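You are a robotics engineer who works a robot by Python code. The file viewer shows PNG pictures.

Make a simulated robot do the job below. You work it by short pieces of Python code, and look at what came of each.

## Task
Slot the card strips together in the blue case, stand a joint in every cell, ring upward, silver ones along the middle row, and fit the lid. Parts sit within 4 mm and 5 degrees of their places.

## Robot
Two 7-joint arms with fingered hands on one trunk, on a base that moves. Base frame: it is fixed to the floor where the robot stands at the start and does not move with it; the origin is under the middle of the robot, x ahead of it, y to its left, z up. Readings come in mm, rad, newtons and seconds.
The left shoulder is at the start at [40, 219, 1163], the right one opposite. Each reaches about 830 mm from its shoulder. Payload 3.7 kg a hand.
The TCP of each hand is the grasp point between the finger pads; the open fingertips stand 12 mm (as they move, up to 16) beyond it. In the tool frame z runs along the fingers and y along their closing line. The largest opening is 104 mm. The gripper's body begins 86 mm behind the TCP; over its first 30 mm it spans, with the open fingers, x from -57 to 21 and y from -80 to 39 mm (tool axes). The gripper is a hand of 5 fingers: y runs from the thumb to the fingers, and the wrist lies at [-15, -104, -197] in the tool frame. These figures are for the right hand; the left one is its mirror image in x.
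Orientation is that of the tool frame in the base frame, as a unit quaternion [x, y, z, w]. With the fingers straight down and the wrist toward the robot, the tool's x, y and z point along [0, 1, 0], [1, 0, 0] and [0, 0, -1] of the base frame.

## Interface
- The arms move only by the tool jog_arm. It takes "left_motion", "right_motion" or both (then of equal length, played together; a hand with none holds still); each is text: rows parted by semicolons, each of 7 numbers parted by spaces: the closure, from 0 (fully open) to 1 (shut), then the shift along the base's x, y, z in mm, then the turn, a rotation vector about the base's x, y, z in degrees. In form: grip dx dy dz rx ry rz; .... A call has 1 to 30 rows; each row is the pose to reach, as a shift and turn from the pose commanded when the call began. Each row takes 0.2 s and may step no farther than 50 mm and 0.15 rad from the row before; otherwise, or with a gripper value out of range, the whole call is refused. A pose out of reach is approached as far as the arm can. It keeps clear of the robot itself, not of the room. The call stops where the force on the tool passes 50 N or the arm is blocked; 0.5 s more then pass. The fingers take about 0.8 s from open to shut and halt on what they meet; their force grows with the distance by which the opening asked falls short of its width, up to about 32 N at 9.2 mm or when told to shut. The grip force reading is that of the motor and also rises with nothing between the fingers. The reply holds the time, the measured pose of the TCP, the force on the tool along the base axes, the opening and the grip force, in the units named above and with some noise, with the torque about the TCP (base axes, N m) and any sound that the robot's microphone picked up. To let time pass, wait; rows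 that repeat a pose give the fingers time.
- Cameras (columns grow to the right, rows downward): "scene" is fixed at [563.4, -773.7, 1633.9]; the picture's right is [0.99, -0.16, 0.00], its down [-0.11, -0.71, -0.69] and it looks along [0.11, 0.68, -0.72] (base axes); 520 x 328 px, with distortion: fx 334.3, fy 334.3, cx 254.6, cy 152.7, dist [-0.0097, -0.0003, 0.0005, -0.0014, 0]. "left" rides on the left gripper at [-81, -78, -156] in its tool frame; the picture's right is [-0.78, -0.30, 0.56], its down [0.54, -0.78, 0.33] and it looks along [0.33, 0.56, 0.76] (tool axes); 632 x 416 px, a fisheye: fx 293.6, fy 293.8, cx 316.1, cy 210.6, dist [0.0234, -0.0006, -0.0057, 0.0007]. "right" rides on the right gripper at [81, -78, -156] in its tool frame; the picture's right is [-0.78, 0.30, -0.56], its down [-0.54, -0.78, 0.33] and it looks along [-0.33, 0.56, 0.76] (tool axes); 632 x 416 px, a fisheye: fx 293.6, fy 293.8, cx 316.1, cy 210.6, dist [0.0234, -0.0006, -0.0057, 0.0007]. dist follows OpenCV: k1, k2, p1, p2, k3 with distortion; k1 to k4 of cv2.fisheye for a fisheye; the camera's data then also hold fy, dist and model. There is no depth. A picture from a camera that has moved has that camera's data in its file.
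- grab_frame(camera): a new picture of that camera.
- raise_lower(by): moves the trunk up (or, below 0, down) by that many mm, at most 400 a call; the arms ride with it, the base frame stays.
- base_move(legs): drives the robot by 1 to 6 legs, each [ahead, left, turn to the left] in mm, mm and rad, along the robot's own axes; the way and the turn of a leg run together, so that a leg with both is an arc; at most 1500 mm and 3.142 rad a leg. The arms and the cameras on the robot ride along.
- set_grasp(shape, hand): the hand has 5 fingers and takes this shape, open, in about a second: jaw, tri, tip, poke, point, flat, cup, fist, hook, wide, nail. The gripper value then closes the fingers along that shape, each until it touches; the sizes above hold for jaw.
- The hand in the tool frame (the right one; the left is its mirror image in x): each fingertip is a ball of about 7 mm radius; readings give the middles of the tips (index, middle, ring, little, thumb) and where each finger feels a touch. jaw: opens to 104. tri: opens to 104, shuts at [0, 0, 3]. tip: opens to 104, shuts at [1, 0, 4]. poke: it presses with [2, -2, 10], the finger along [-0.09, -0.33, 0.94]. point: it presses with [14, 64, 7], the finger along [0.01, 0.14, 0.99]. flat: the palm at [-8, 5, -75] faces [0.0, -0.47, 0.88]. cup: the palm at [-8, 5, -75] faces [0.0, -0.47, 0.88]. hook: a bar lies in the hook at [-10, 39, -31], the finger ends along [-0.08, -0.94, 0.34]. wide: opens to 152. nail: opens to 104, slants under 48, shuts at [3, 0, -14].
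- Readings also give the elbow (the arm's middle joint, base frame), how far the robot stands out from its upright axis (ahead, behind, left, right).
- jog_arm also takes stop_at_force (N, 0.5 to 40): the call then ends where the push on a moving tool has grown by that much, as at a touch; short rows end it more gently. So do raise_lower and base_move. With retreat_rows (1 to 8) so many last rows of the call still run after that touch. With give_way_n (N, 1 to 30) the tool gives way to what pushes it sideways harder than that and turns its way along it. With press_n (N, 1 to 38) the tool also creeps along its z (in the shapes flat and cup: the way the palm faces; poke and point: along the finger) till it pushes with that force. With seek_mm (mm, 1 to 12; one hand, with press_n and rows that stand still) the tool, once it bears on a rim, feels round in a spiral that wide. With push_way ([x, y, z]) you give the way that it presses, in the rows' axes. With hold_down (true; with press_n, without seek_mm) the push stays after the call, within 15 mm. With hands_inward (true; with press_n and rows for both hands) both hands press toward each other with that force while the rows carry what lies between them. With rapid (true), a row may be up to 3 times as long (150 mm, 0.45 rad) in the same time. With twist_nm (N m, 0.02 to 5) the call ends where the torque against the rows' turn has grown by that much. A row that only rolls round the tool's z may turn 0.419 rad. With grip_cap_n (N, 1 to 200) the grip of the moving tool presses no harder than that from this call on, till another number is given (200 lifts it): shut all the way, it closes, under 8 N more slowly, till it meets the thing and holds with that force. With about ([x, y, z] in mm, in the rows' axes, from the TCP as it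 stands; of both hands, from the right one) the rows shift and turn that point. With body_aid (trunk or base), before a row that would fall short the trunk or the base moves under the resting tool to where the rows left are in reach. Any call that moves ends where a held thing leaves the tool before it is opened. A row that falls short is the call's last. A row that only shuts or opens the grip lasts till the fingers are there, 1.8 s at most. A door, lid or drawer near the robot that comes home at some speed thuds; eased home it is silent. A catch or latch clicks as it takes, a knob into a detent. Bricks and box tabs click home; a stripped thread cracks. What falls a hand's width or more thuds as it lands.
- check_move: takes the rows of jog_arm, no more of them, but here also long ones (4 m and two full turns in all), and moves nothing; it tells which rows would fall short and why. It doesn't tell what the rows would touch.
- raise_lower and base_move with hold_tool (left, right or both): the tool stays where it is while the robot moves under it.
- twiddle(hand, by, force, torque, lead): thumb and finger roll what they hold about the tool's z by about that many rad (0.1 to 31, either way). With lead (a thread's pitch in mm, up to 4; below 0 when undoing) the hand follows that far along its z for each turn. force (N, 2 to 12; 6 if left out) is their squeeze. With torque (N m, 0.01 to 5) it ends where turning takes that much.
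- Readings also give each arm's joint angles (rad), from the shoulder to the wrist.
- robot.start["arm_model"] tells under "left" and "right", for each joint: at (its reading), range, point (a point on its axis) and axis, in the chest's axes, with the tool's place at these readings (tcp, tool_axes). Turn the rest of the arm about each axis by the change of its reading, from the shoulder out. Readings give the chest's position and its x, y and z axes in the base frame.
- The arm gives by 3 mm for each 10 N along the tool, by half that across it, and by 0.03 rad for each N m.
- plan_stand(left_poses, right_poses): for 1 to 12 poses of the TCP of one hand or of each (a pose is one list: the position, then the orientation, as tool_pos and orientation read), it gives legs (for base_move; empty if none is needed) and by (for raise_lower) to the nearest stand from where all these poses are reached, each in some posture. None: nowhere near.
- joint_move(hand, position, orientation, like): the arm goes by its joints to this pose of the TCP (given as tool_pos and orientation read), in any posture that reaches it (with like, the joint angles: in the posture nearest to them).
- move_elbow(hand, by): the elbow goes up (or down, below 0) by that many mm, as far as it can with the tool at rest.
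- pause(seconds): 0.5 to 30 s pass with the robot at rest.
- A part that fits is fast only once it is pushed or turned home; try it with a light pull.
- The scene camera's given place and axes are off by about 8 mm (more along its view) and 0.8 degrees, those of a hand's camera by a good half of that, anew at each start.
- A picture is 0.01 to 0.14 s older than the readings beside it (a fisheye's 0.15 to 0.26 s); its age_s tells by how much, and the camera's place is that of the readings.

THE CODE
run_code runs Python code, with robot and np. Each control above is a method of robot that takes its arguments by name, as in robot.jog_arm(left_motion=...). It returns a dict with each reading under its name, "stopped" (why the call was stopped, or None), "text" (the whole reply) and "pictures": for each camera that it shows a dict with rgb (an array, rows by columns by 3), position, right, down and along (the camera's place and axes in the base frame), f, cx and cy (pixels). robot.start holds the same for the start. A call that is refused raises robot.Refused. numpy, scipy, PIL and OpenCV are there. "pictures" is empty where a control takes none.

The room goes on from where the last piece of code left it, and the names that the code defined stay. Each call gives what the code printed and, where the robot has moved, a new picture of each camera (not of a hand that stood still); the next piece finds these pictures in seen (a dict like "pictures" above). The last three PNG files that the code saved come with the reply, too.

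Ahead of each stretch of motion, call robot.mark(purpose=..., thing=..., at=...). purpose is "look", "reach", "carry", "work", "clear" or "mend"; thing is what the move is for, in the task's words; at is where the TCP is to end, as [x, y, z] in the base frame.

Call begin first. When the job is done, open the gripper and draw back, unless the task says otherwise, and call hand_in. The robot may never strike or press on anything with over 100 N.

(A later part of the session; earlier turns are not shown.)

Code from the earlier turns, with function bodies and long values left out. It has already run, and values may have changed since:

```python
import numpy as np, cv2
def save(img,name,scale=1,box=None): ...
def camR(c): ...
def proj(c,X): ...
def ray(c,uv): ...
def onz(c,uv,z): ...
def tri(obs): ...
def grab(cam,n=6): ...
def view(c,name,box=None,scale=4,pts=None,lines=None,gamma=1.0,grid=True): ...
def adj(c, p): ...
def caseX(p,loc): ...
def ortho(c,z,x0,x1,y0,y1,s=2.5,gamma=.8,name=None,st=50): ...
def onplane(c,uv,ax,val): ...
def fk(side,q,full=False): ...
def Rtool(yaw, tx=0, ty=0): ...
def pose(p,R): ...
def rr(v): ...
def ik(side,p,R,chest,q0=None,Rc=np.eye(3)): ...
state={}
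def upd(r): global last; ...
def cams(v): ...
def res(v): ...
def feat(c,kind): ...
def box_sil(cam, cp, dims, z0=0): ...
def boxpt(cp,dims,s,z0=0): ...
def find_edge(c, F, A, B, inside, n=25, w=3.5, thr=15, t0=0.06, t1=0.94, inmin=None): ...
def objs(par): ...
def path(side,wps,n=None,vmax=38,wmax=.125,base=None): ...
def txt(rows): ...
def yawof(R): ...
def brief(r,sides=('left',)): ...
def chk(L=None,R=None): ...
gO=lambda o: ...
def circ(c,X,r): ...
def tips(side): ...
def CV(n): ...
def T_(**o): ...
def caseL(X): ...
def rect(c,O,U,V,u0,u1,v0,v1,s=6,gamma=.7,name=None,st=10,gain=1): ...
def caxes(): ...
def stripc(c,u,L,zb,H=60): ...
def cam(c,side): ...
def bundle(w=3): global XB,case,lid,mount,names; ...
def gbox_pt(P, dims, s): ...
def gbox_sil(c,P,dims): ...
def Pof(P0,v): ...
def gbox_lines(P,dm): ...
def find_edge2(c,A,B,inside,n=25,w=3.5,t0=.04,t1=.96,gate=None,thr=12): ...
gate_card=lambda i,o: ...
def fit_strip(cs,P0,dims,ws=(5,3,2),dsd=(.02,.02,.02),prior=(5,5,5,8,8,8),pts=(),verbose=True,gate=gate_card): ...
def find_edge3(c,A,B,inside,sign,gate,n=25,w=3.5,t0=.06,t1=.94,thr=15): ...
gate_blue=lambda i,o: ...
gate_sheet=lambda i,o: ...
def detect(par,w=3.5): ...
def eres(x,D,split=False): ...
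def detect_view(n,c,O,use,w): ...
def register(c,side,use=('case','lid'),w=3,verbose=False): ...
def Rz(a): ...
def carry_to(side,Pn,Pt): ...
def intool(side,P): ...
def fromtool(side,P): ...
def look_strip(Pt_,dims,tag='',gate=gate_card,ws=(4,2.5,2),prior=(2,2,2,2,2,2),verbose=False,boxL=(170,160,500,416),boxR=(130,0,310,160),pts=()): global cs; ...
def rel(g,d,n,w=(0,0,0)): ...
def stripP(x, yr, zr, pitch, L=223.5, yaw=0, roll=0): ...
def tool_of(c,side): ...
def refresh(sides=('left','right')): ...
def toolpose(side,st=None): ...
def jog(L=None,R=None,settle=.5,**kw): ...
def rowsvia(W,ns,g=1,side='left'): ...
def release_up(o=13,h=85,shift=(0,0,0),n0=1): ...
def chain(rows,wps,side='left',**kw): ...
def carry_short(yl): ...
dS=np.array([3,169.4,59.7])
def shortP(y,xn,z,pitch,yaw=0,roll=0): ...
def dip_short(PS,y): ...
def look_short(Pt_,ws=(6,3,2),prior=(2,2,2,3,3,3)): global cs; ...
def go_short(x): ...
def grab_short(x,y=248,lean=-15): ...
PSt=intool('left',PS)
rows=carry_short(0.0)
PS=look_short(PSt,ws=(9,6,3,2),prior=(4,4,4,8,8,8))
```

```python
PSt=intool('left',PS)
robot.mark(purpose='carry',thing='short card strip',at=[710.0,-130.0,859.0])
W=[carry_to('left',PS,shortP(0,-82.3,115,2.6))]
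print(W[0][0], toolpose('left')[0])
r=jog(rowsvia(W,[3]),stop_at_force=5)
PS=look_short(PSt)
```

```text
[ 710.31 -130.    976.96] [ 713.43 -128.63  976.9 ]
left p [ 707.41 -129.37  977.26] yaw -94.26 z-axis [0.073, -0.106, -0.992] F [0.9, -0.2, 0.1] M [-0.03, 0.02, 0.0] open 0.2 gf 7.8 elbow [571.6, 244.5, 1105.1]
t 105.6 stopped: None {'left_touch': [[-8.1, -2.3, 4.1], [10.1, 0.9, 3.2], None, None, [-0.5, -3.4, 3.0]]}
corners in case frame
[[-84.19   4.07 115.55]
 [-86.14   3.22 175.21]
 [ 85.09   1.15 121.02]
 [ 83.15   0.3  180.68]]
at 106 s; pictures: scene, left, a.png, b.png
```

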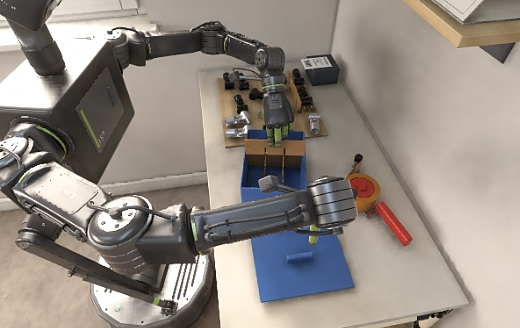

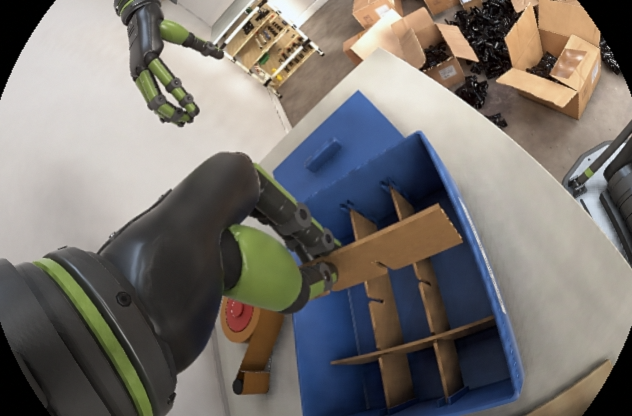

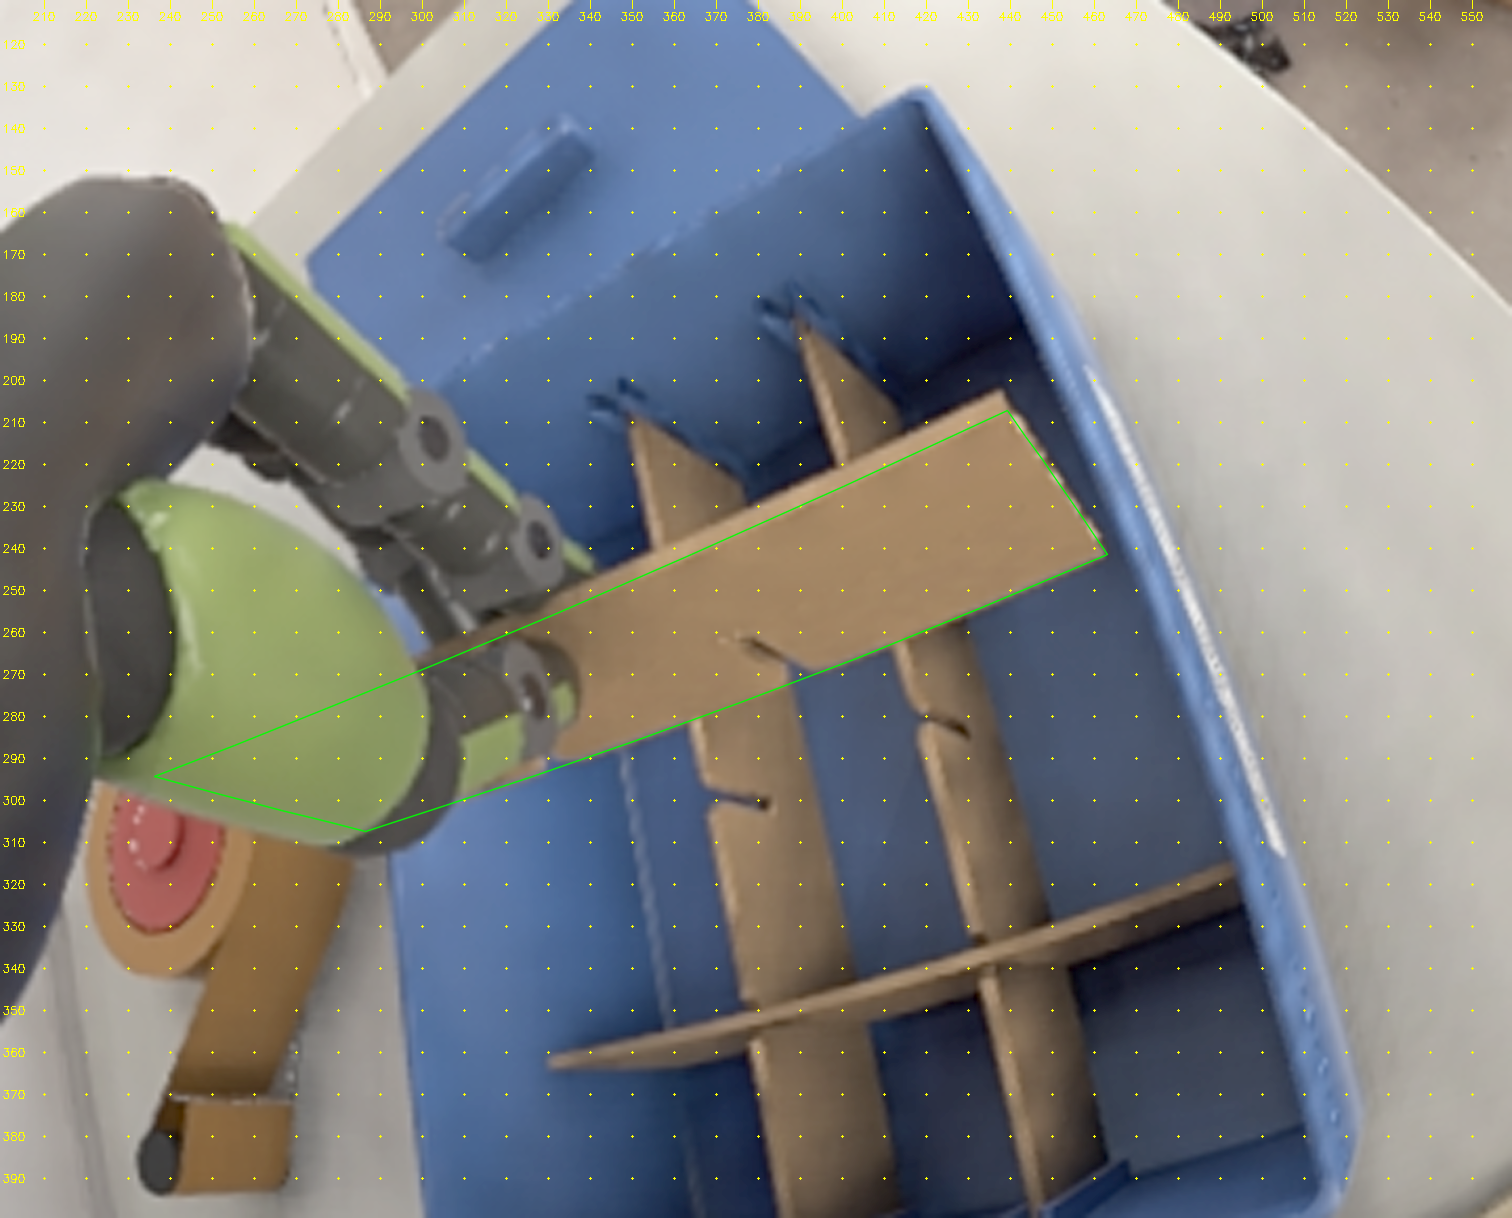

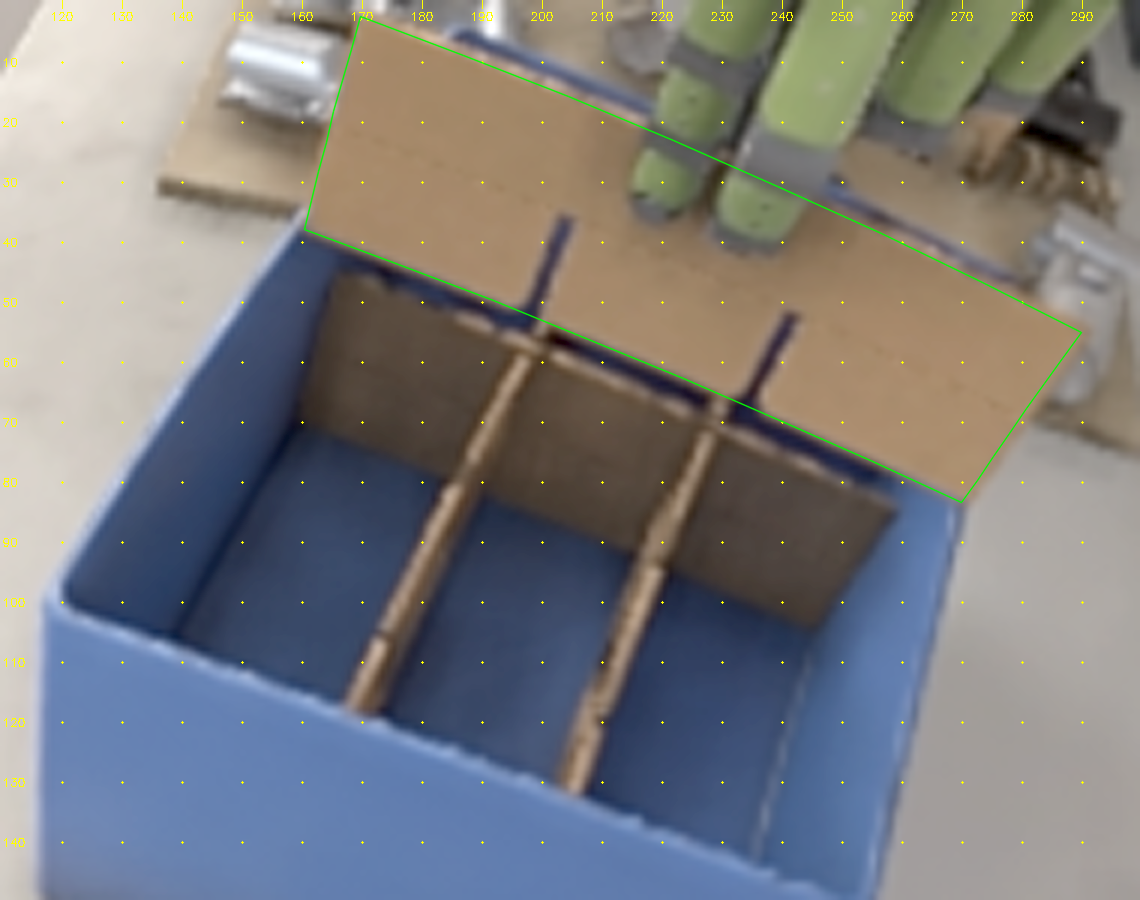

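```python
print(toolpose('left')[0])
PSt=intool('left',PS)
r=jog(dip_short(PS,0.0),stop_at_force=5)
PS=look_short(PSt)
```

```text
[ 707.41 -129.37  977.26]
left p [ 708.18 -133.24  927.36] yaw -92.97 z-axis [0.039, -0.115, -0.993] F [-0.5, -0.1, -0.9] M [0.04, -0.03, -0.02] open 0.2 gf 7.9 elbow [570.4, 242.1, 1080.4]
t 109.1 stopped: None {'left_touch': [[-8.0, -0.9, 2.9], [9.6, 2.2, 3.3], None, None, [0.4, -2.9, 3.1]]}
corners in case frame
[[-86.01  -2.33  72.42]
 [-85.23  -1.33 132.11]
 [ 83.37  -1.17  70.17]
 [ 84.16  -0.17 129.86]]
at 109 s; pictures: scene, left, a.png, b.png
```

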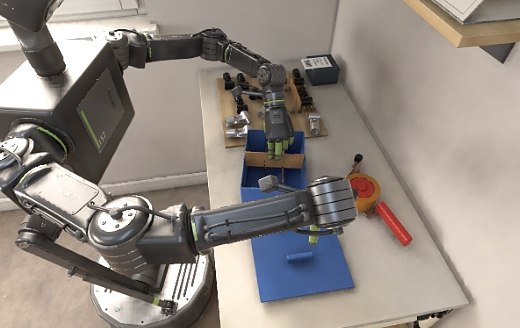

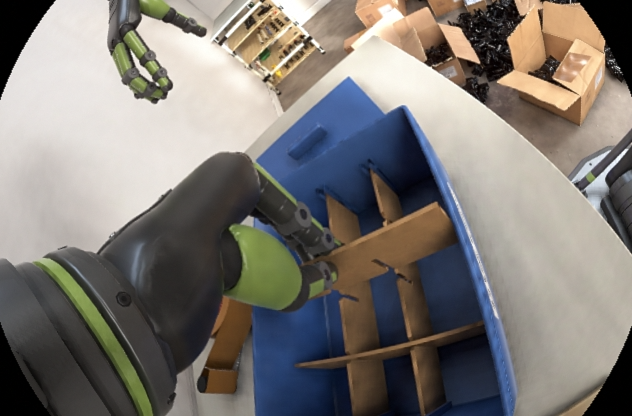

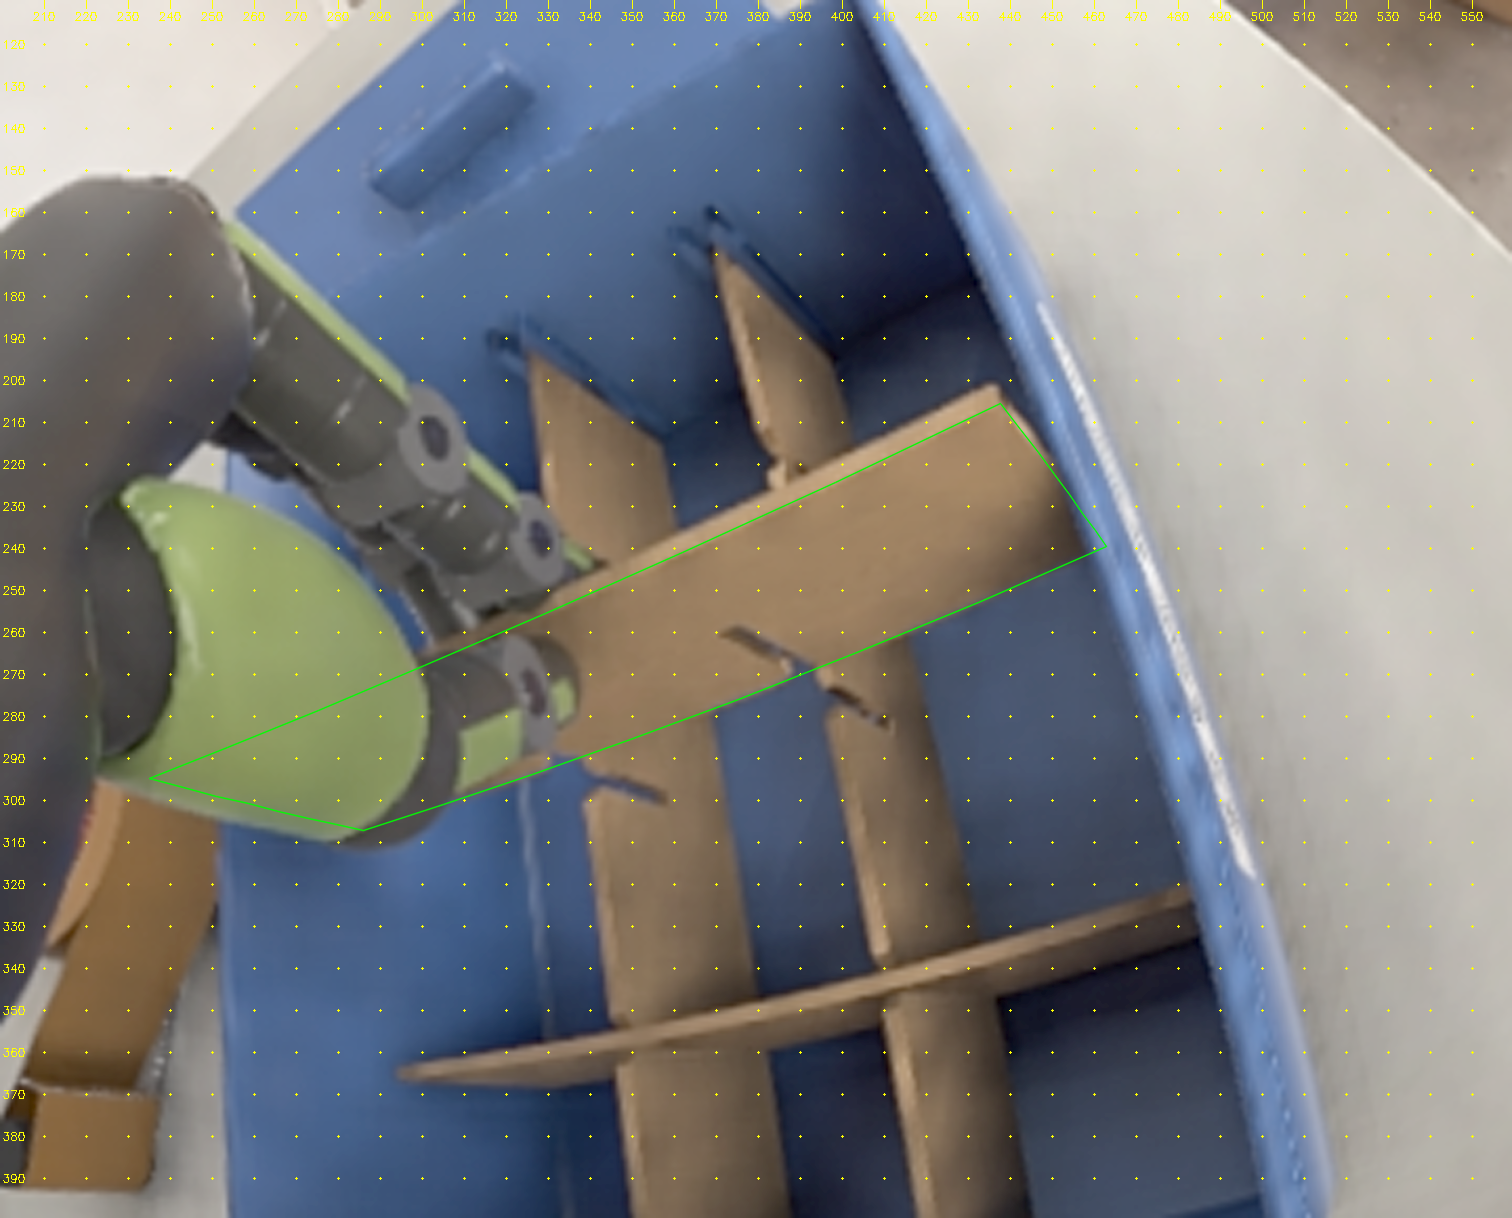

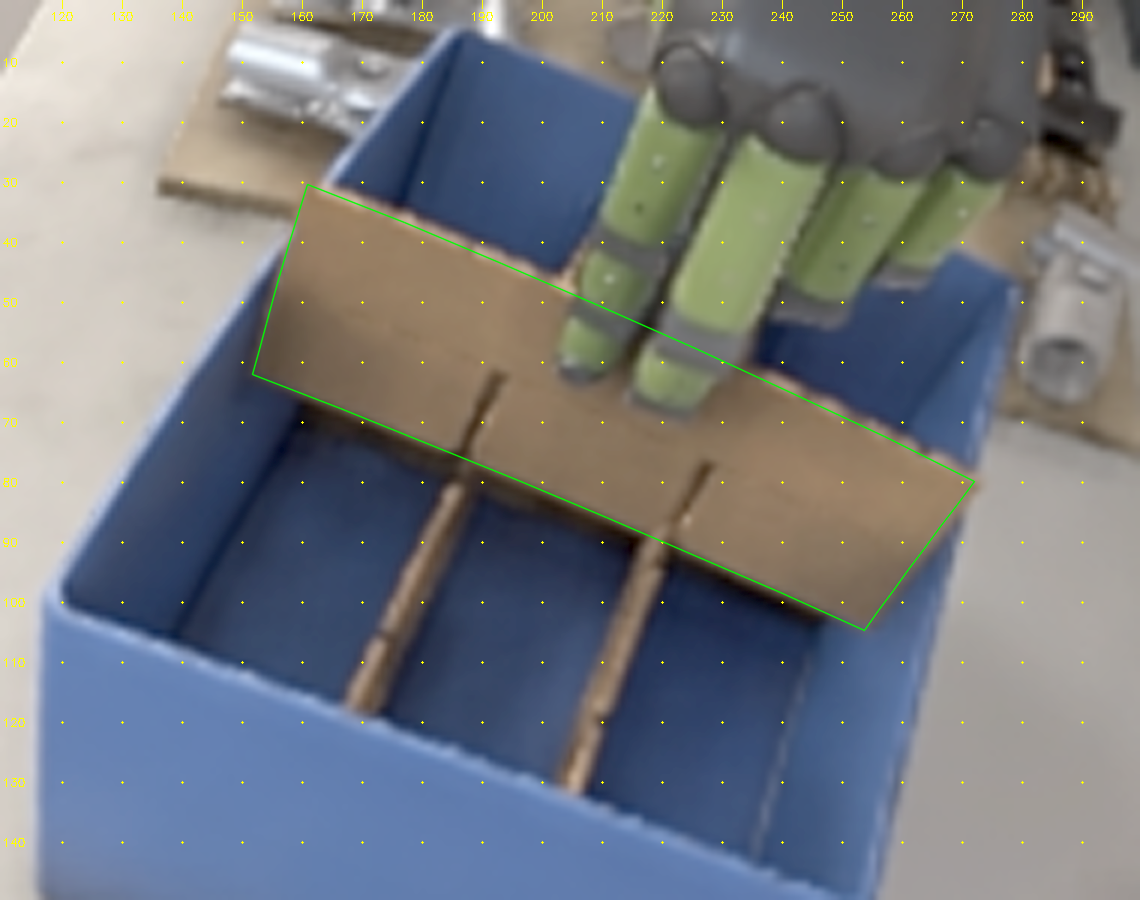

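```python
PSt=intool('left',PS); y=0.0
r=jog(rowsvia([carry_to('left',PS,P_) for P_ in (shortP(y,-84.9,68,0),shortP(y,-84.8,41,0))],[2,6]),stop_at_force=5)
PS=look_short(PSt)
```

```text
left p [ 707.35 -132.41  896.95] yaw -93.64 z-axis [0.05, -0.103, -0.993] F [0.3, 1.1, 0.1] M [-0.01, -0.03, 0.0] open 0.2 gf 7.8 elbow [563.8, 239.6, 1070.8]
t 111.1 stopped: None {'left_touch': [[-8.2, -0.2, 3.7], [9.2, 1.3, 3.8], None, None, [-1.0, -3.0, 3.3]]}
corners in case frame
[[-85.87  -4.11  40.42]
 [-85.91  -3.78 100.12]
 [ 83.39   2.73  40.5 ]
 [ 83.35   3.07 100.19]]
at 111 s; pictures: scene, left, a.png, b.png
```

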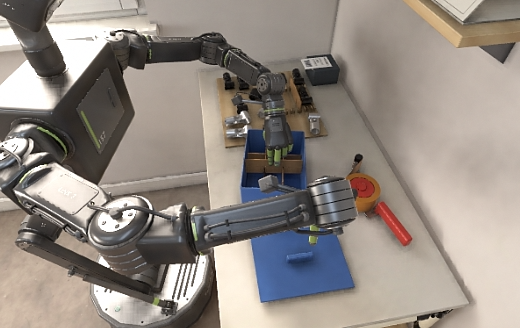

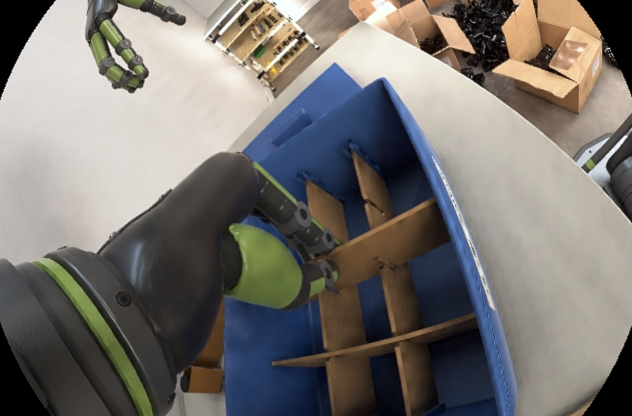

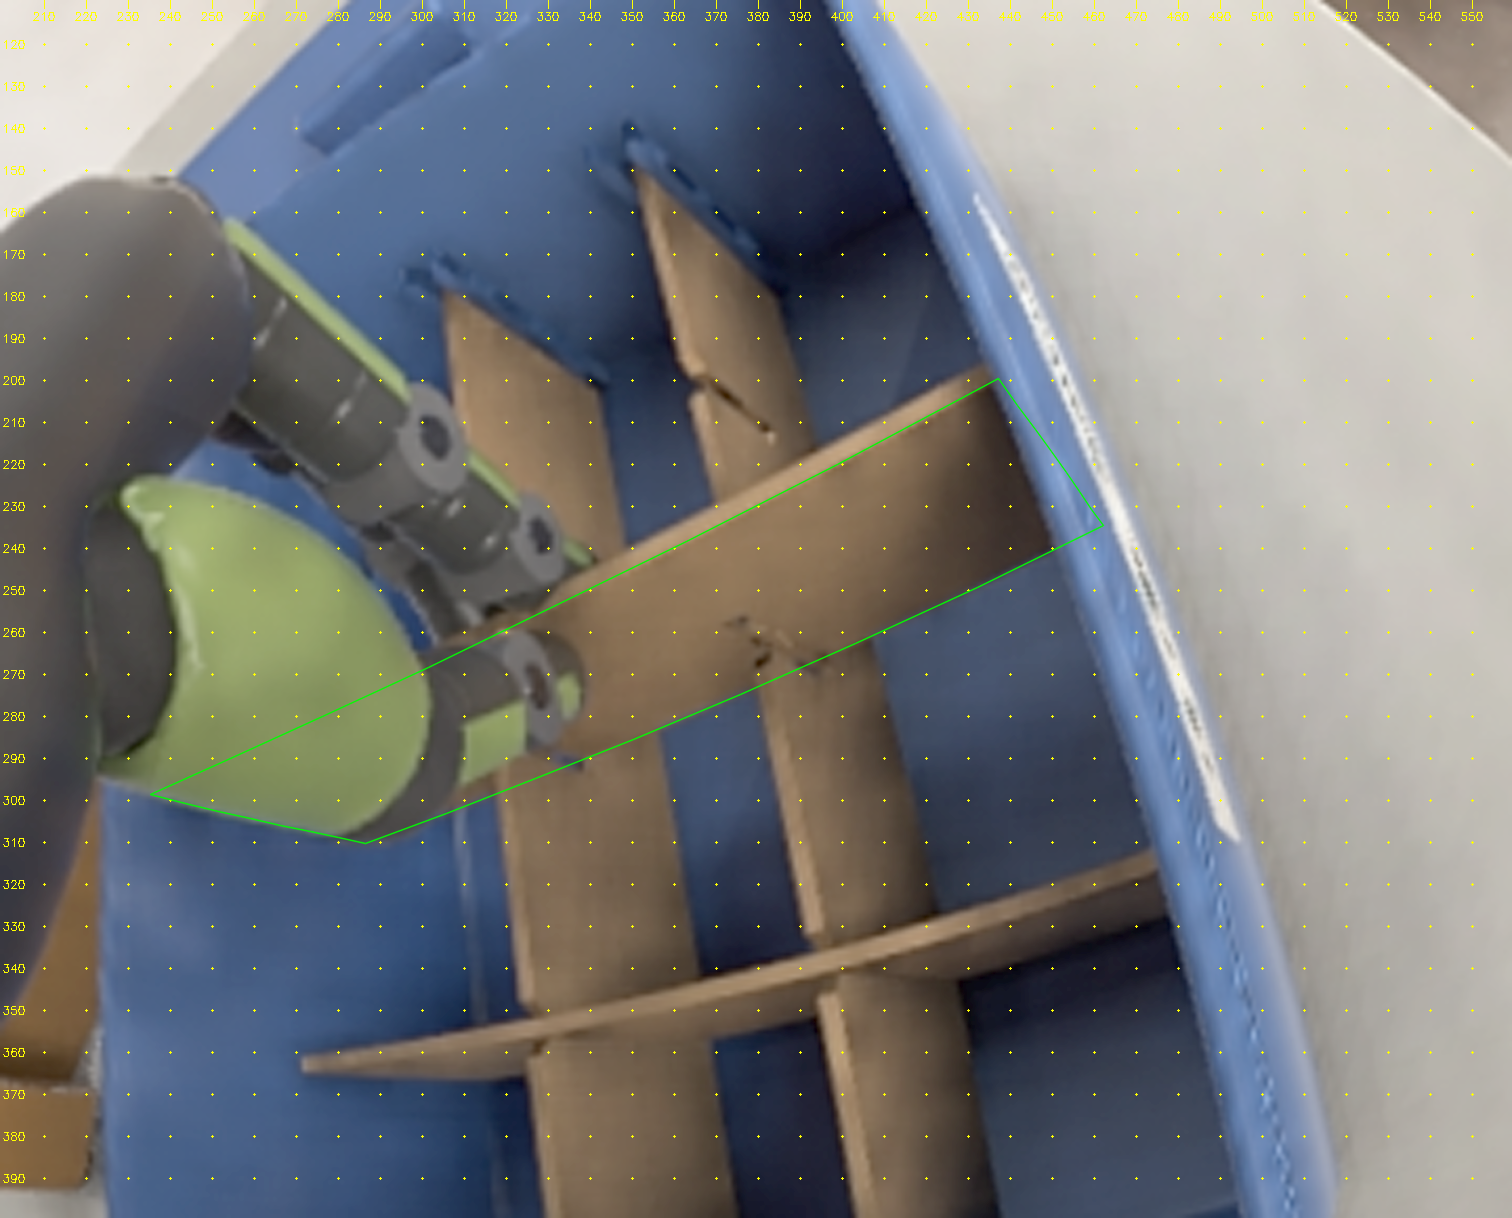

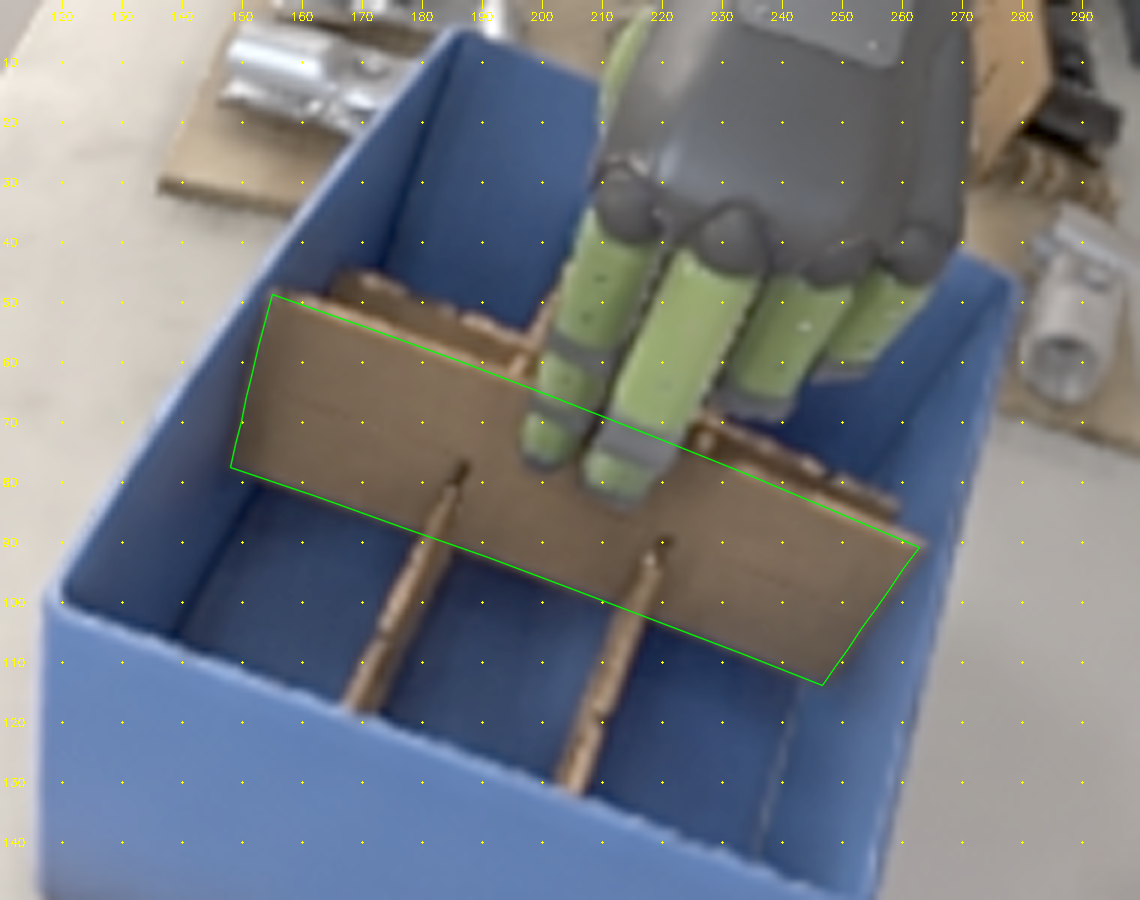

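```python
PSt=intool('left',PS); y=0.0
r=jog(rowsvia([carry_to('left',PS,P_) for P_ in (shortP(y,-85.2,39,0),shortP(y,-85.0,26,0),shortP(y,-84.8,-2,0))],[2,4,6]),stop_at_force=6)
PS=look_short(PSt)
```

```text
left p [ 708.65 -132.58  862.32] yaw -95.71 z-axis [0.048, -0.099, -0.994] F [0.3, 0.2, 0.7] M [-0.01, 0.01, -0.02] open 0.2 gf 8.1 elbow [559.2, 235.0, 1053.5]
t 114.2 stopped: stopped in row 12 (left hand): the force on the tool changed by as much as was asked; the commanded pose now lies on the row's line, as far along as the tool got {'left_touch': [[-8.0, -1.3, 2.6], [8.4, 1.1, 3.0], None, None, [0.6, -2.3, 3.0]]}
corners in case frame
[[-84.87  -1.37   5.86]
 [-84.67  -0.78  65.56]
 [ 84.51   0.99   5.25]
 [ 84.72   1.57  64.95]]
at 114 s; pictures: scene, left, a.png, b.png
```

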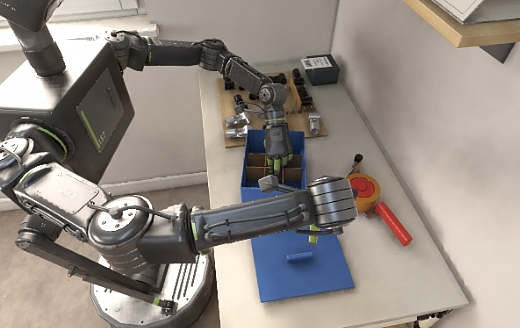

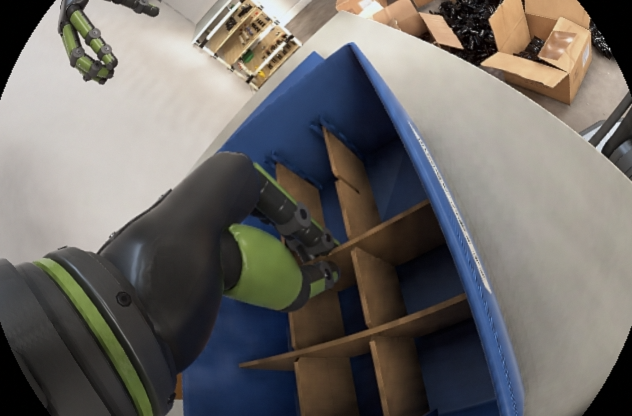

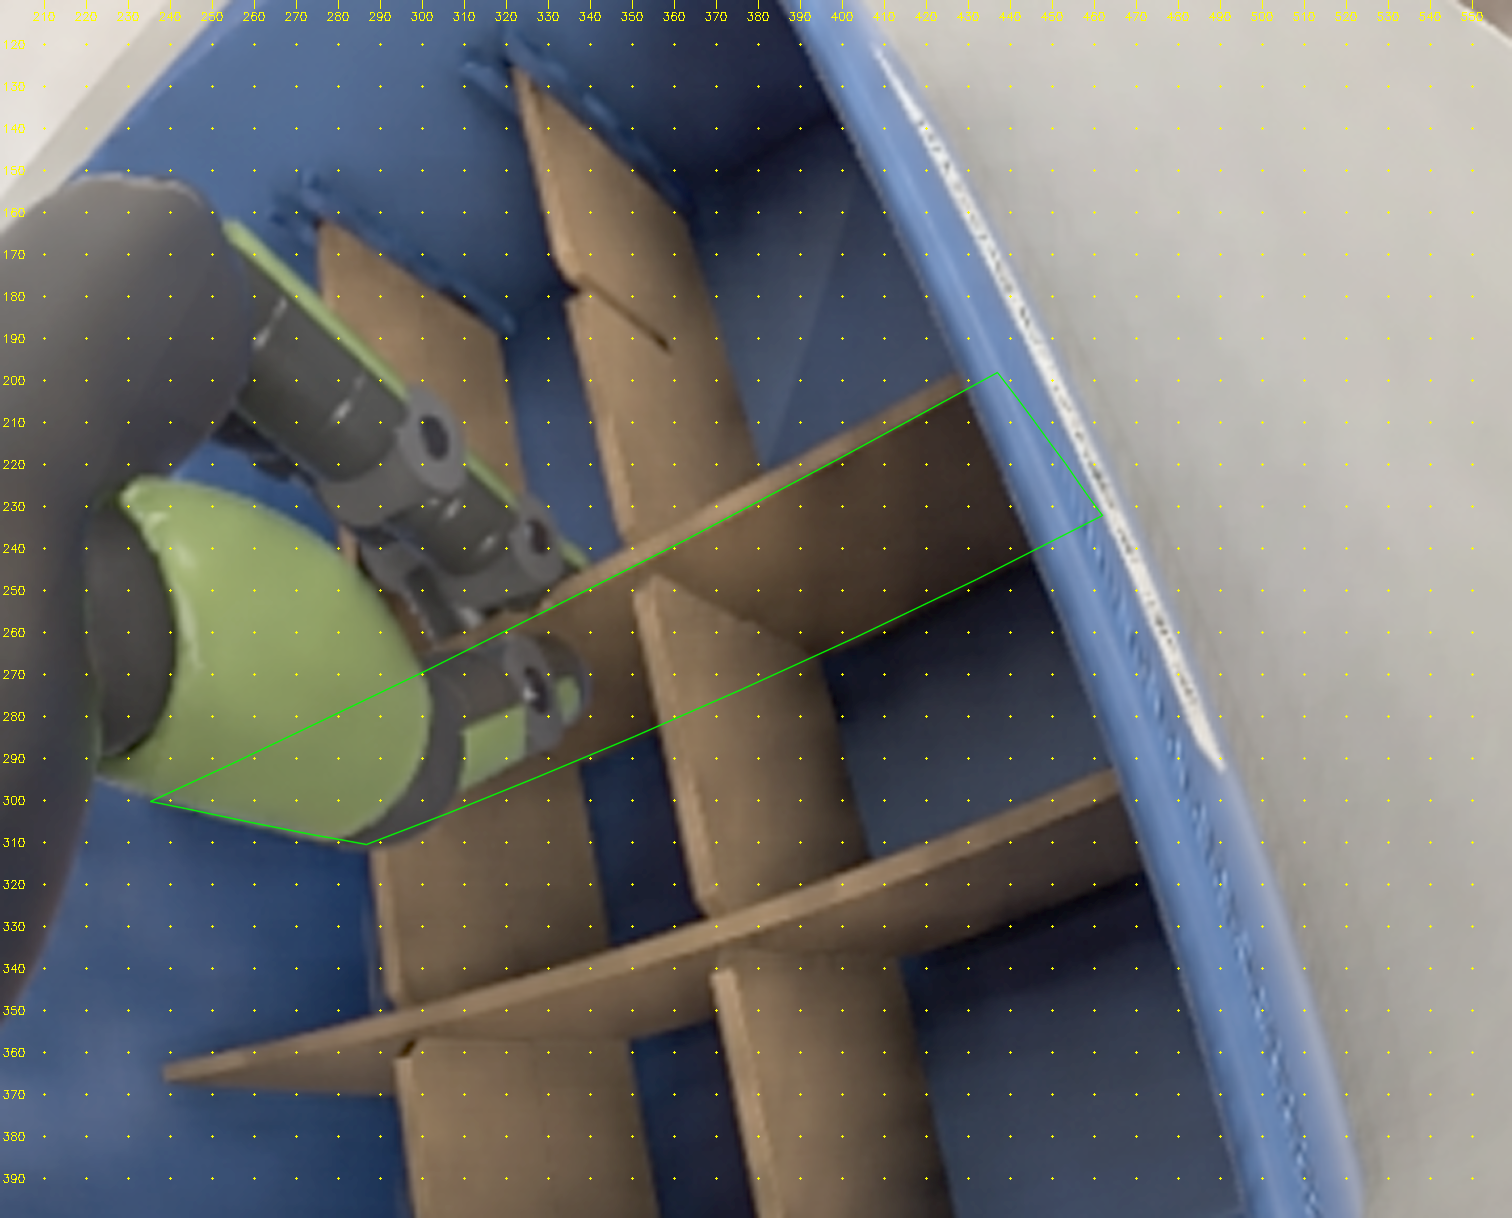

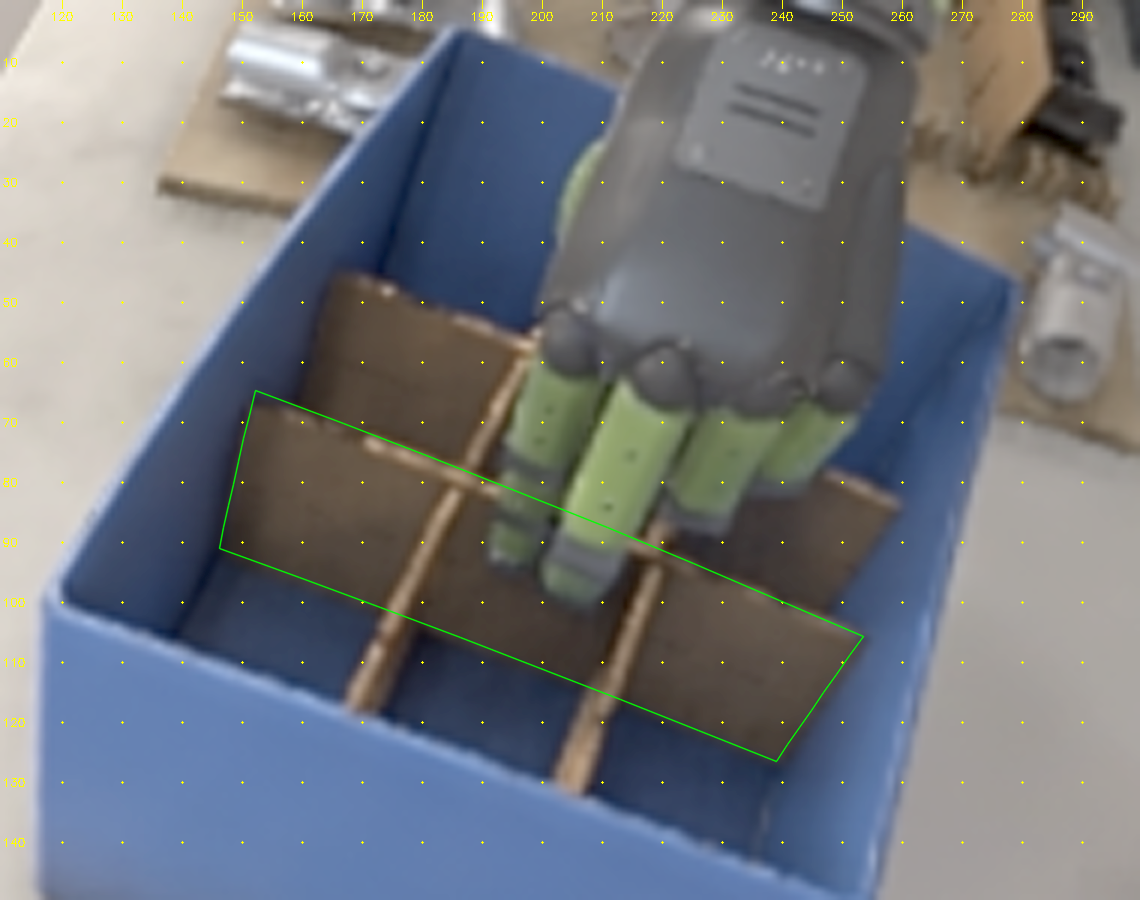

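```python
c11=go_short(871.9)
```

```text
left p [ 709.33 -133.03  947.16] yaw -95.72 z-axis [0.047, -0.099, -0.994] F [0.4, -0.1, -0.3] M [0.02, -0.01, 0.01] open 12.5 gf 0.2 elbow [570.5, 237.3, 1087.2]
t 116.1 stopped: None {}
left p [867.08 247.09 891.55] yaw -0.30 z-axis [0.254, 0.005, -0.967] F [0.4, -0.5, -0.4] M [-0.01, 0.01, 0.03] open 11.0 gf 0.0 elbow [451.3, 387.9, 1109.5]
t 120.1 stopped: None {}
at 120 s; pictures: scene, left, a.png
```

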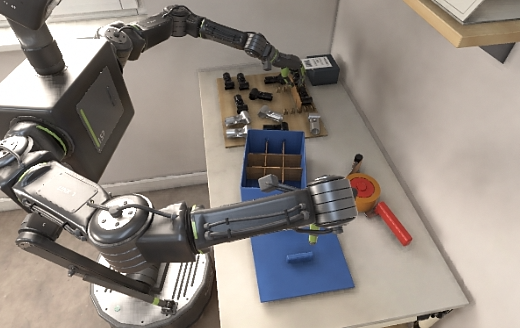

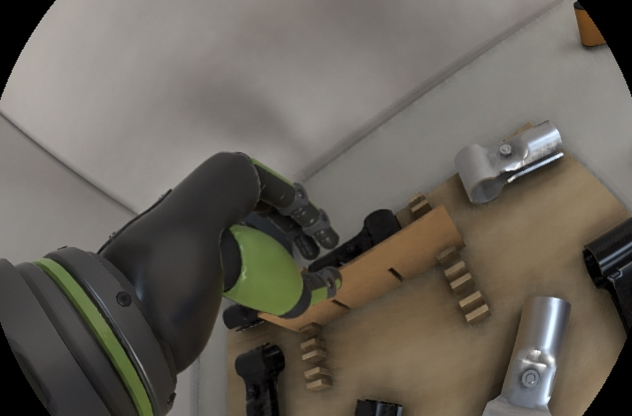

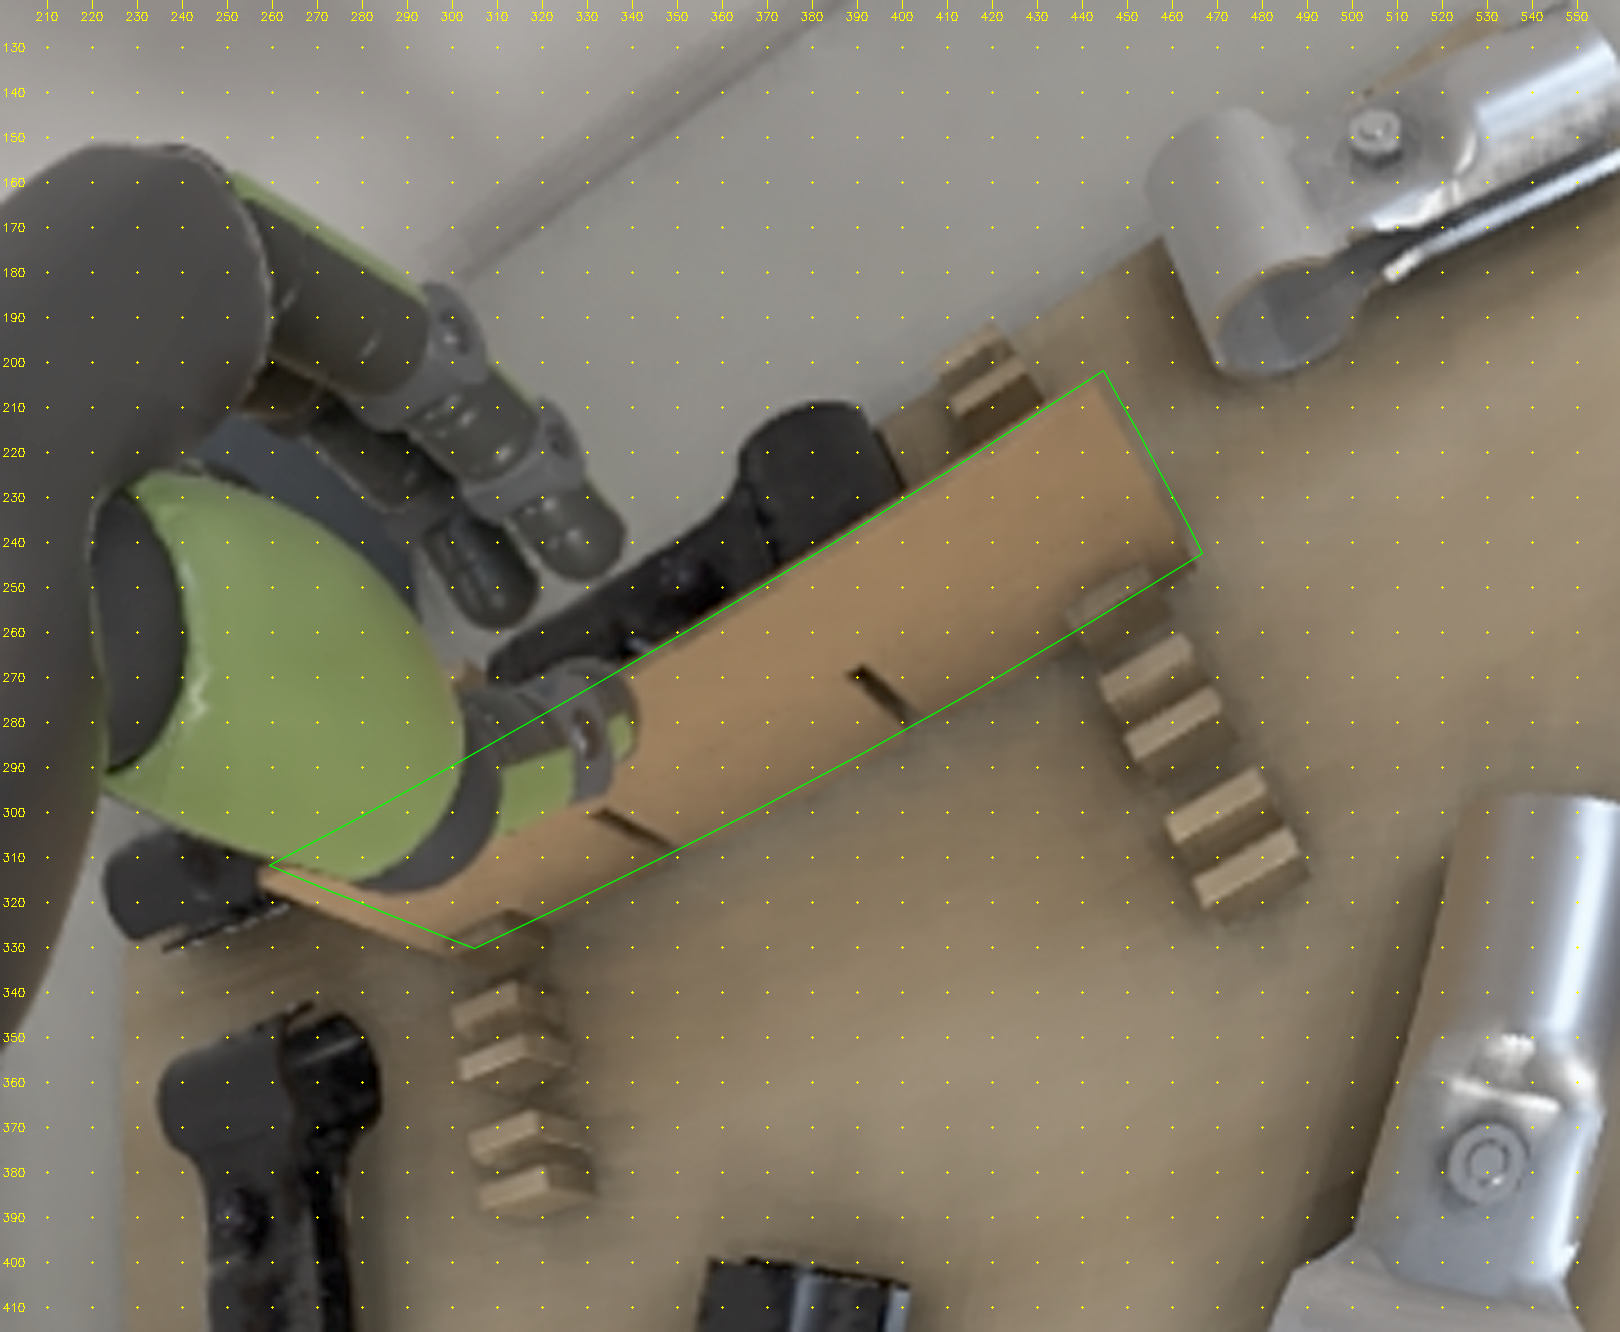

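```python
grab_short(871.8)
c=cam(grab('left',10),'left')
view(c,'a.png',(200,110,560,400),4.2,gamma=.7,lines=gbox_lines((np.array([871.9,248,840.0]),np.eye(3)),dS)[:1])
```

```text
left p [871.54 245.69 861.23] yaw 0.11 z-axis [0.257, -0.005, -0.966] F [-0.3, 0.1, -0.4] M [-0.02, 0.01, -0.03] open 0.1 gf 7.8 elbow [454.7, 381.9, 1096.9]
t 123.1 stopped: None {'left_touch': [[-8.5, 0.1, 3.1], [8.6, 0.3, 1.6], None, None, [0.7, -2.9, 3.7]]}
[[-8.2, 5.4, 3.5], [8.6, 6.0, 3.9], [24.4, -6.7, -61.7], [36.7, -8.0, -67.2], [0.1, -8.0, 2.2]] [[-8.5, 0.1, 3.1], [8.6, 0.3, 1.6], None, None, [0.7, -2.9, 3.7]]
at 123 s; pictures: scene, left, a.png
```

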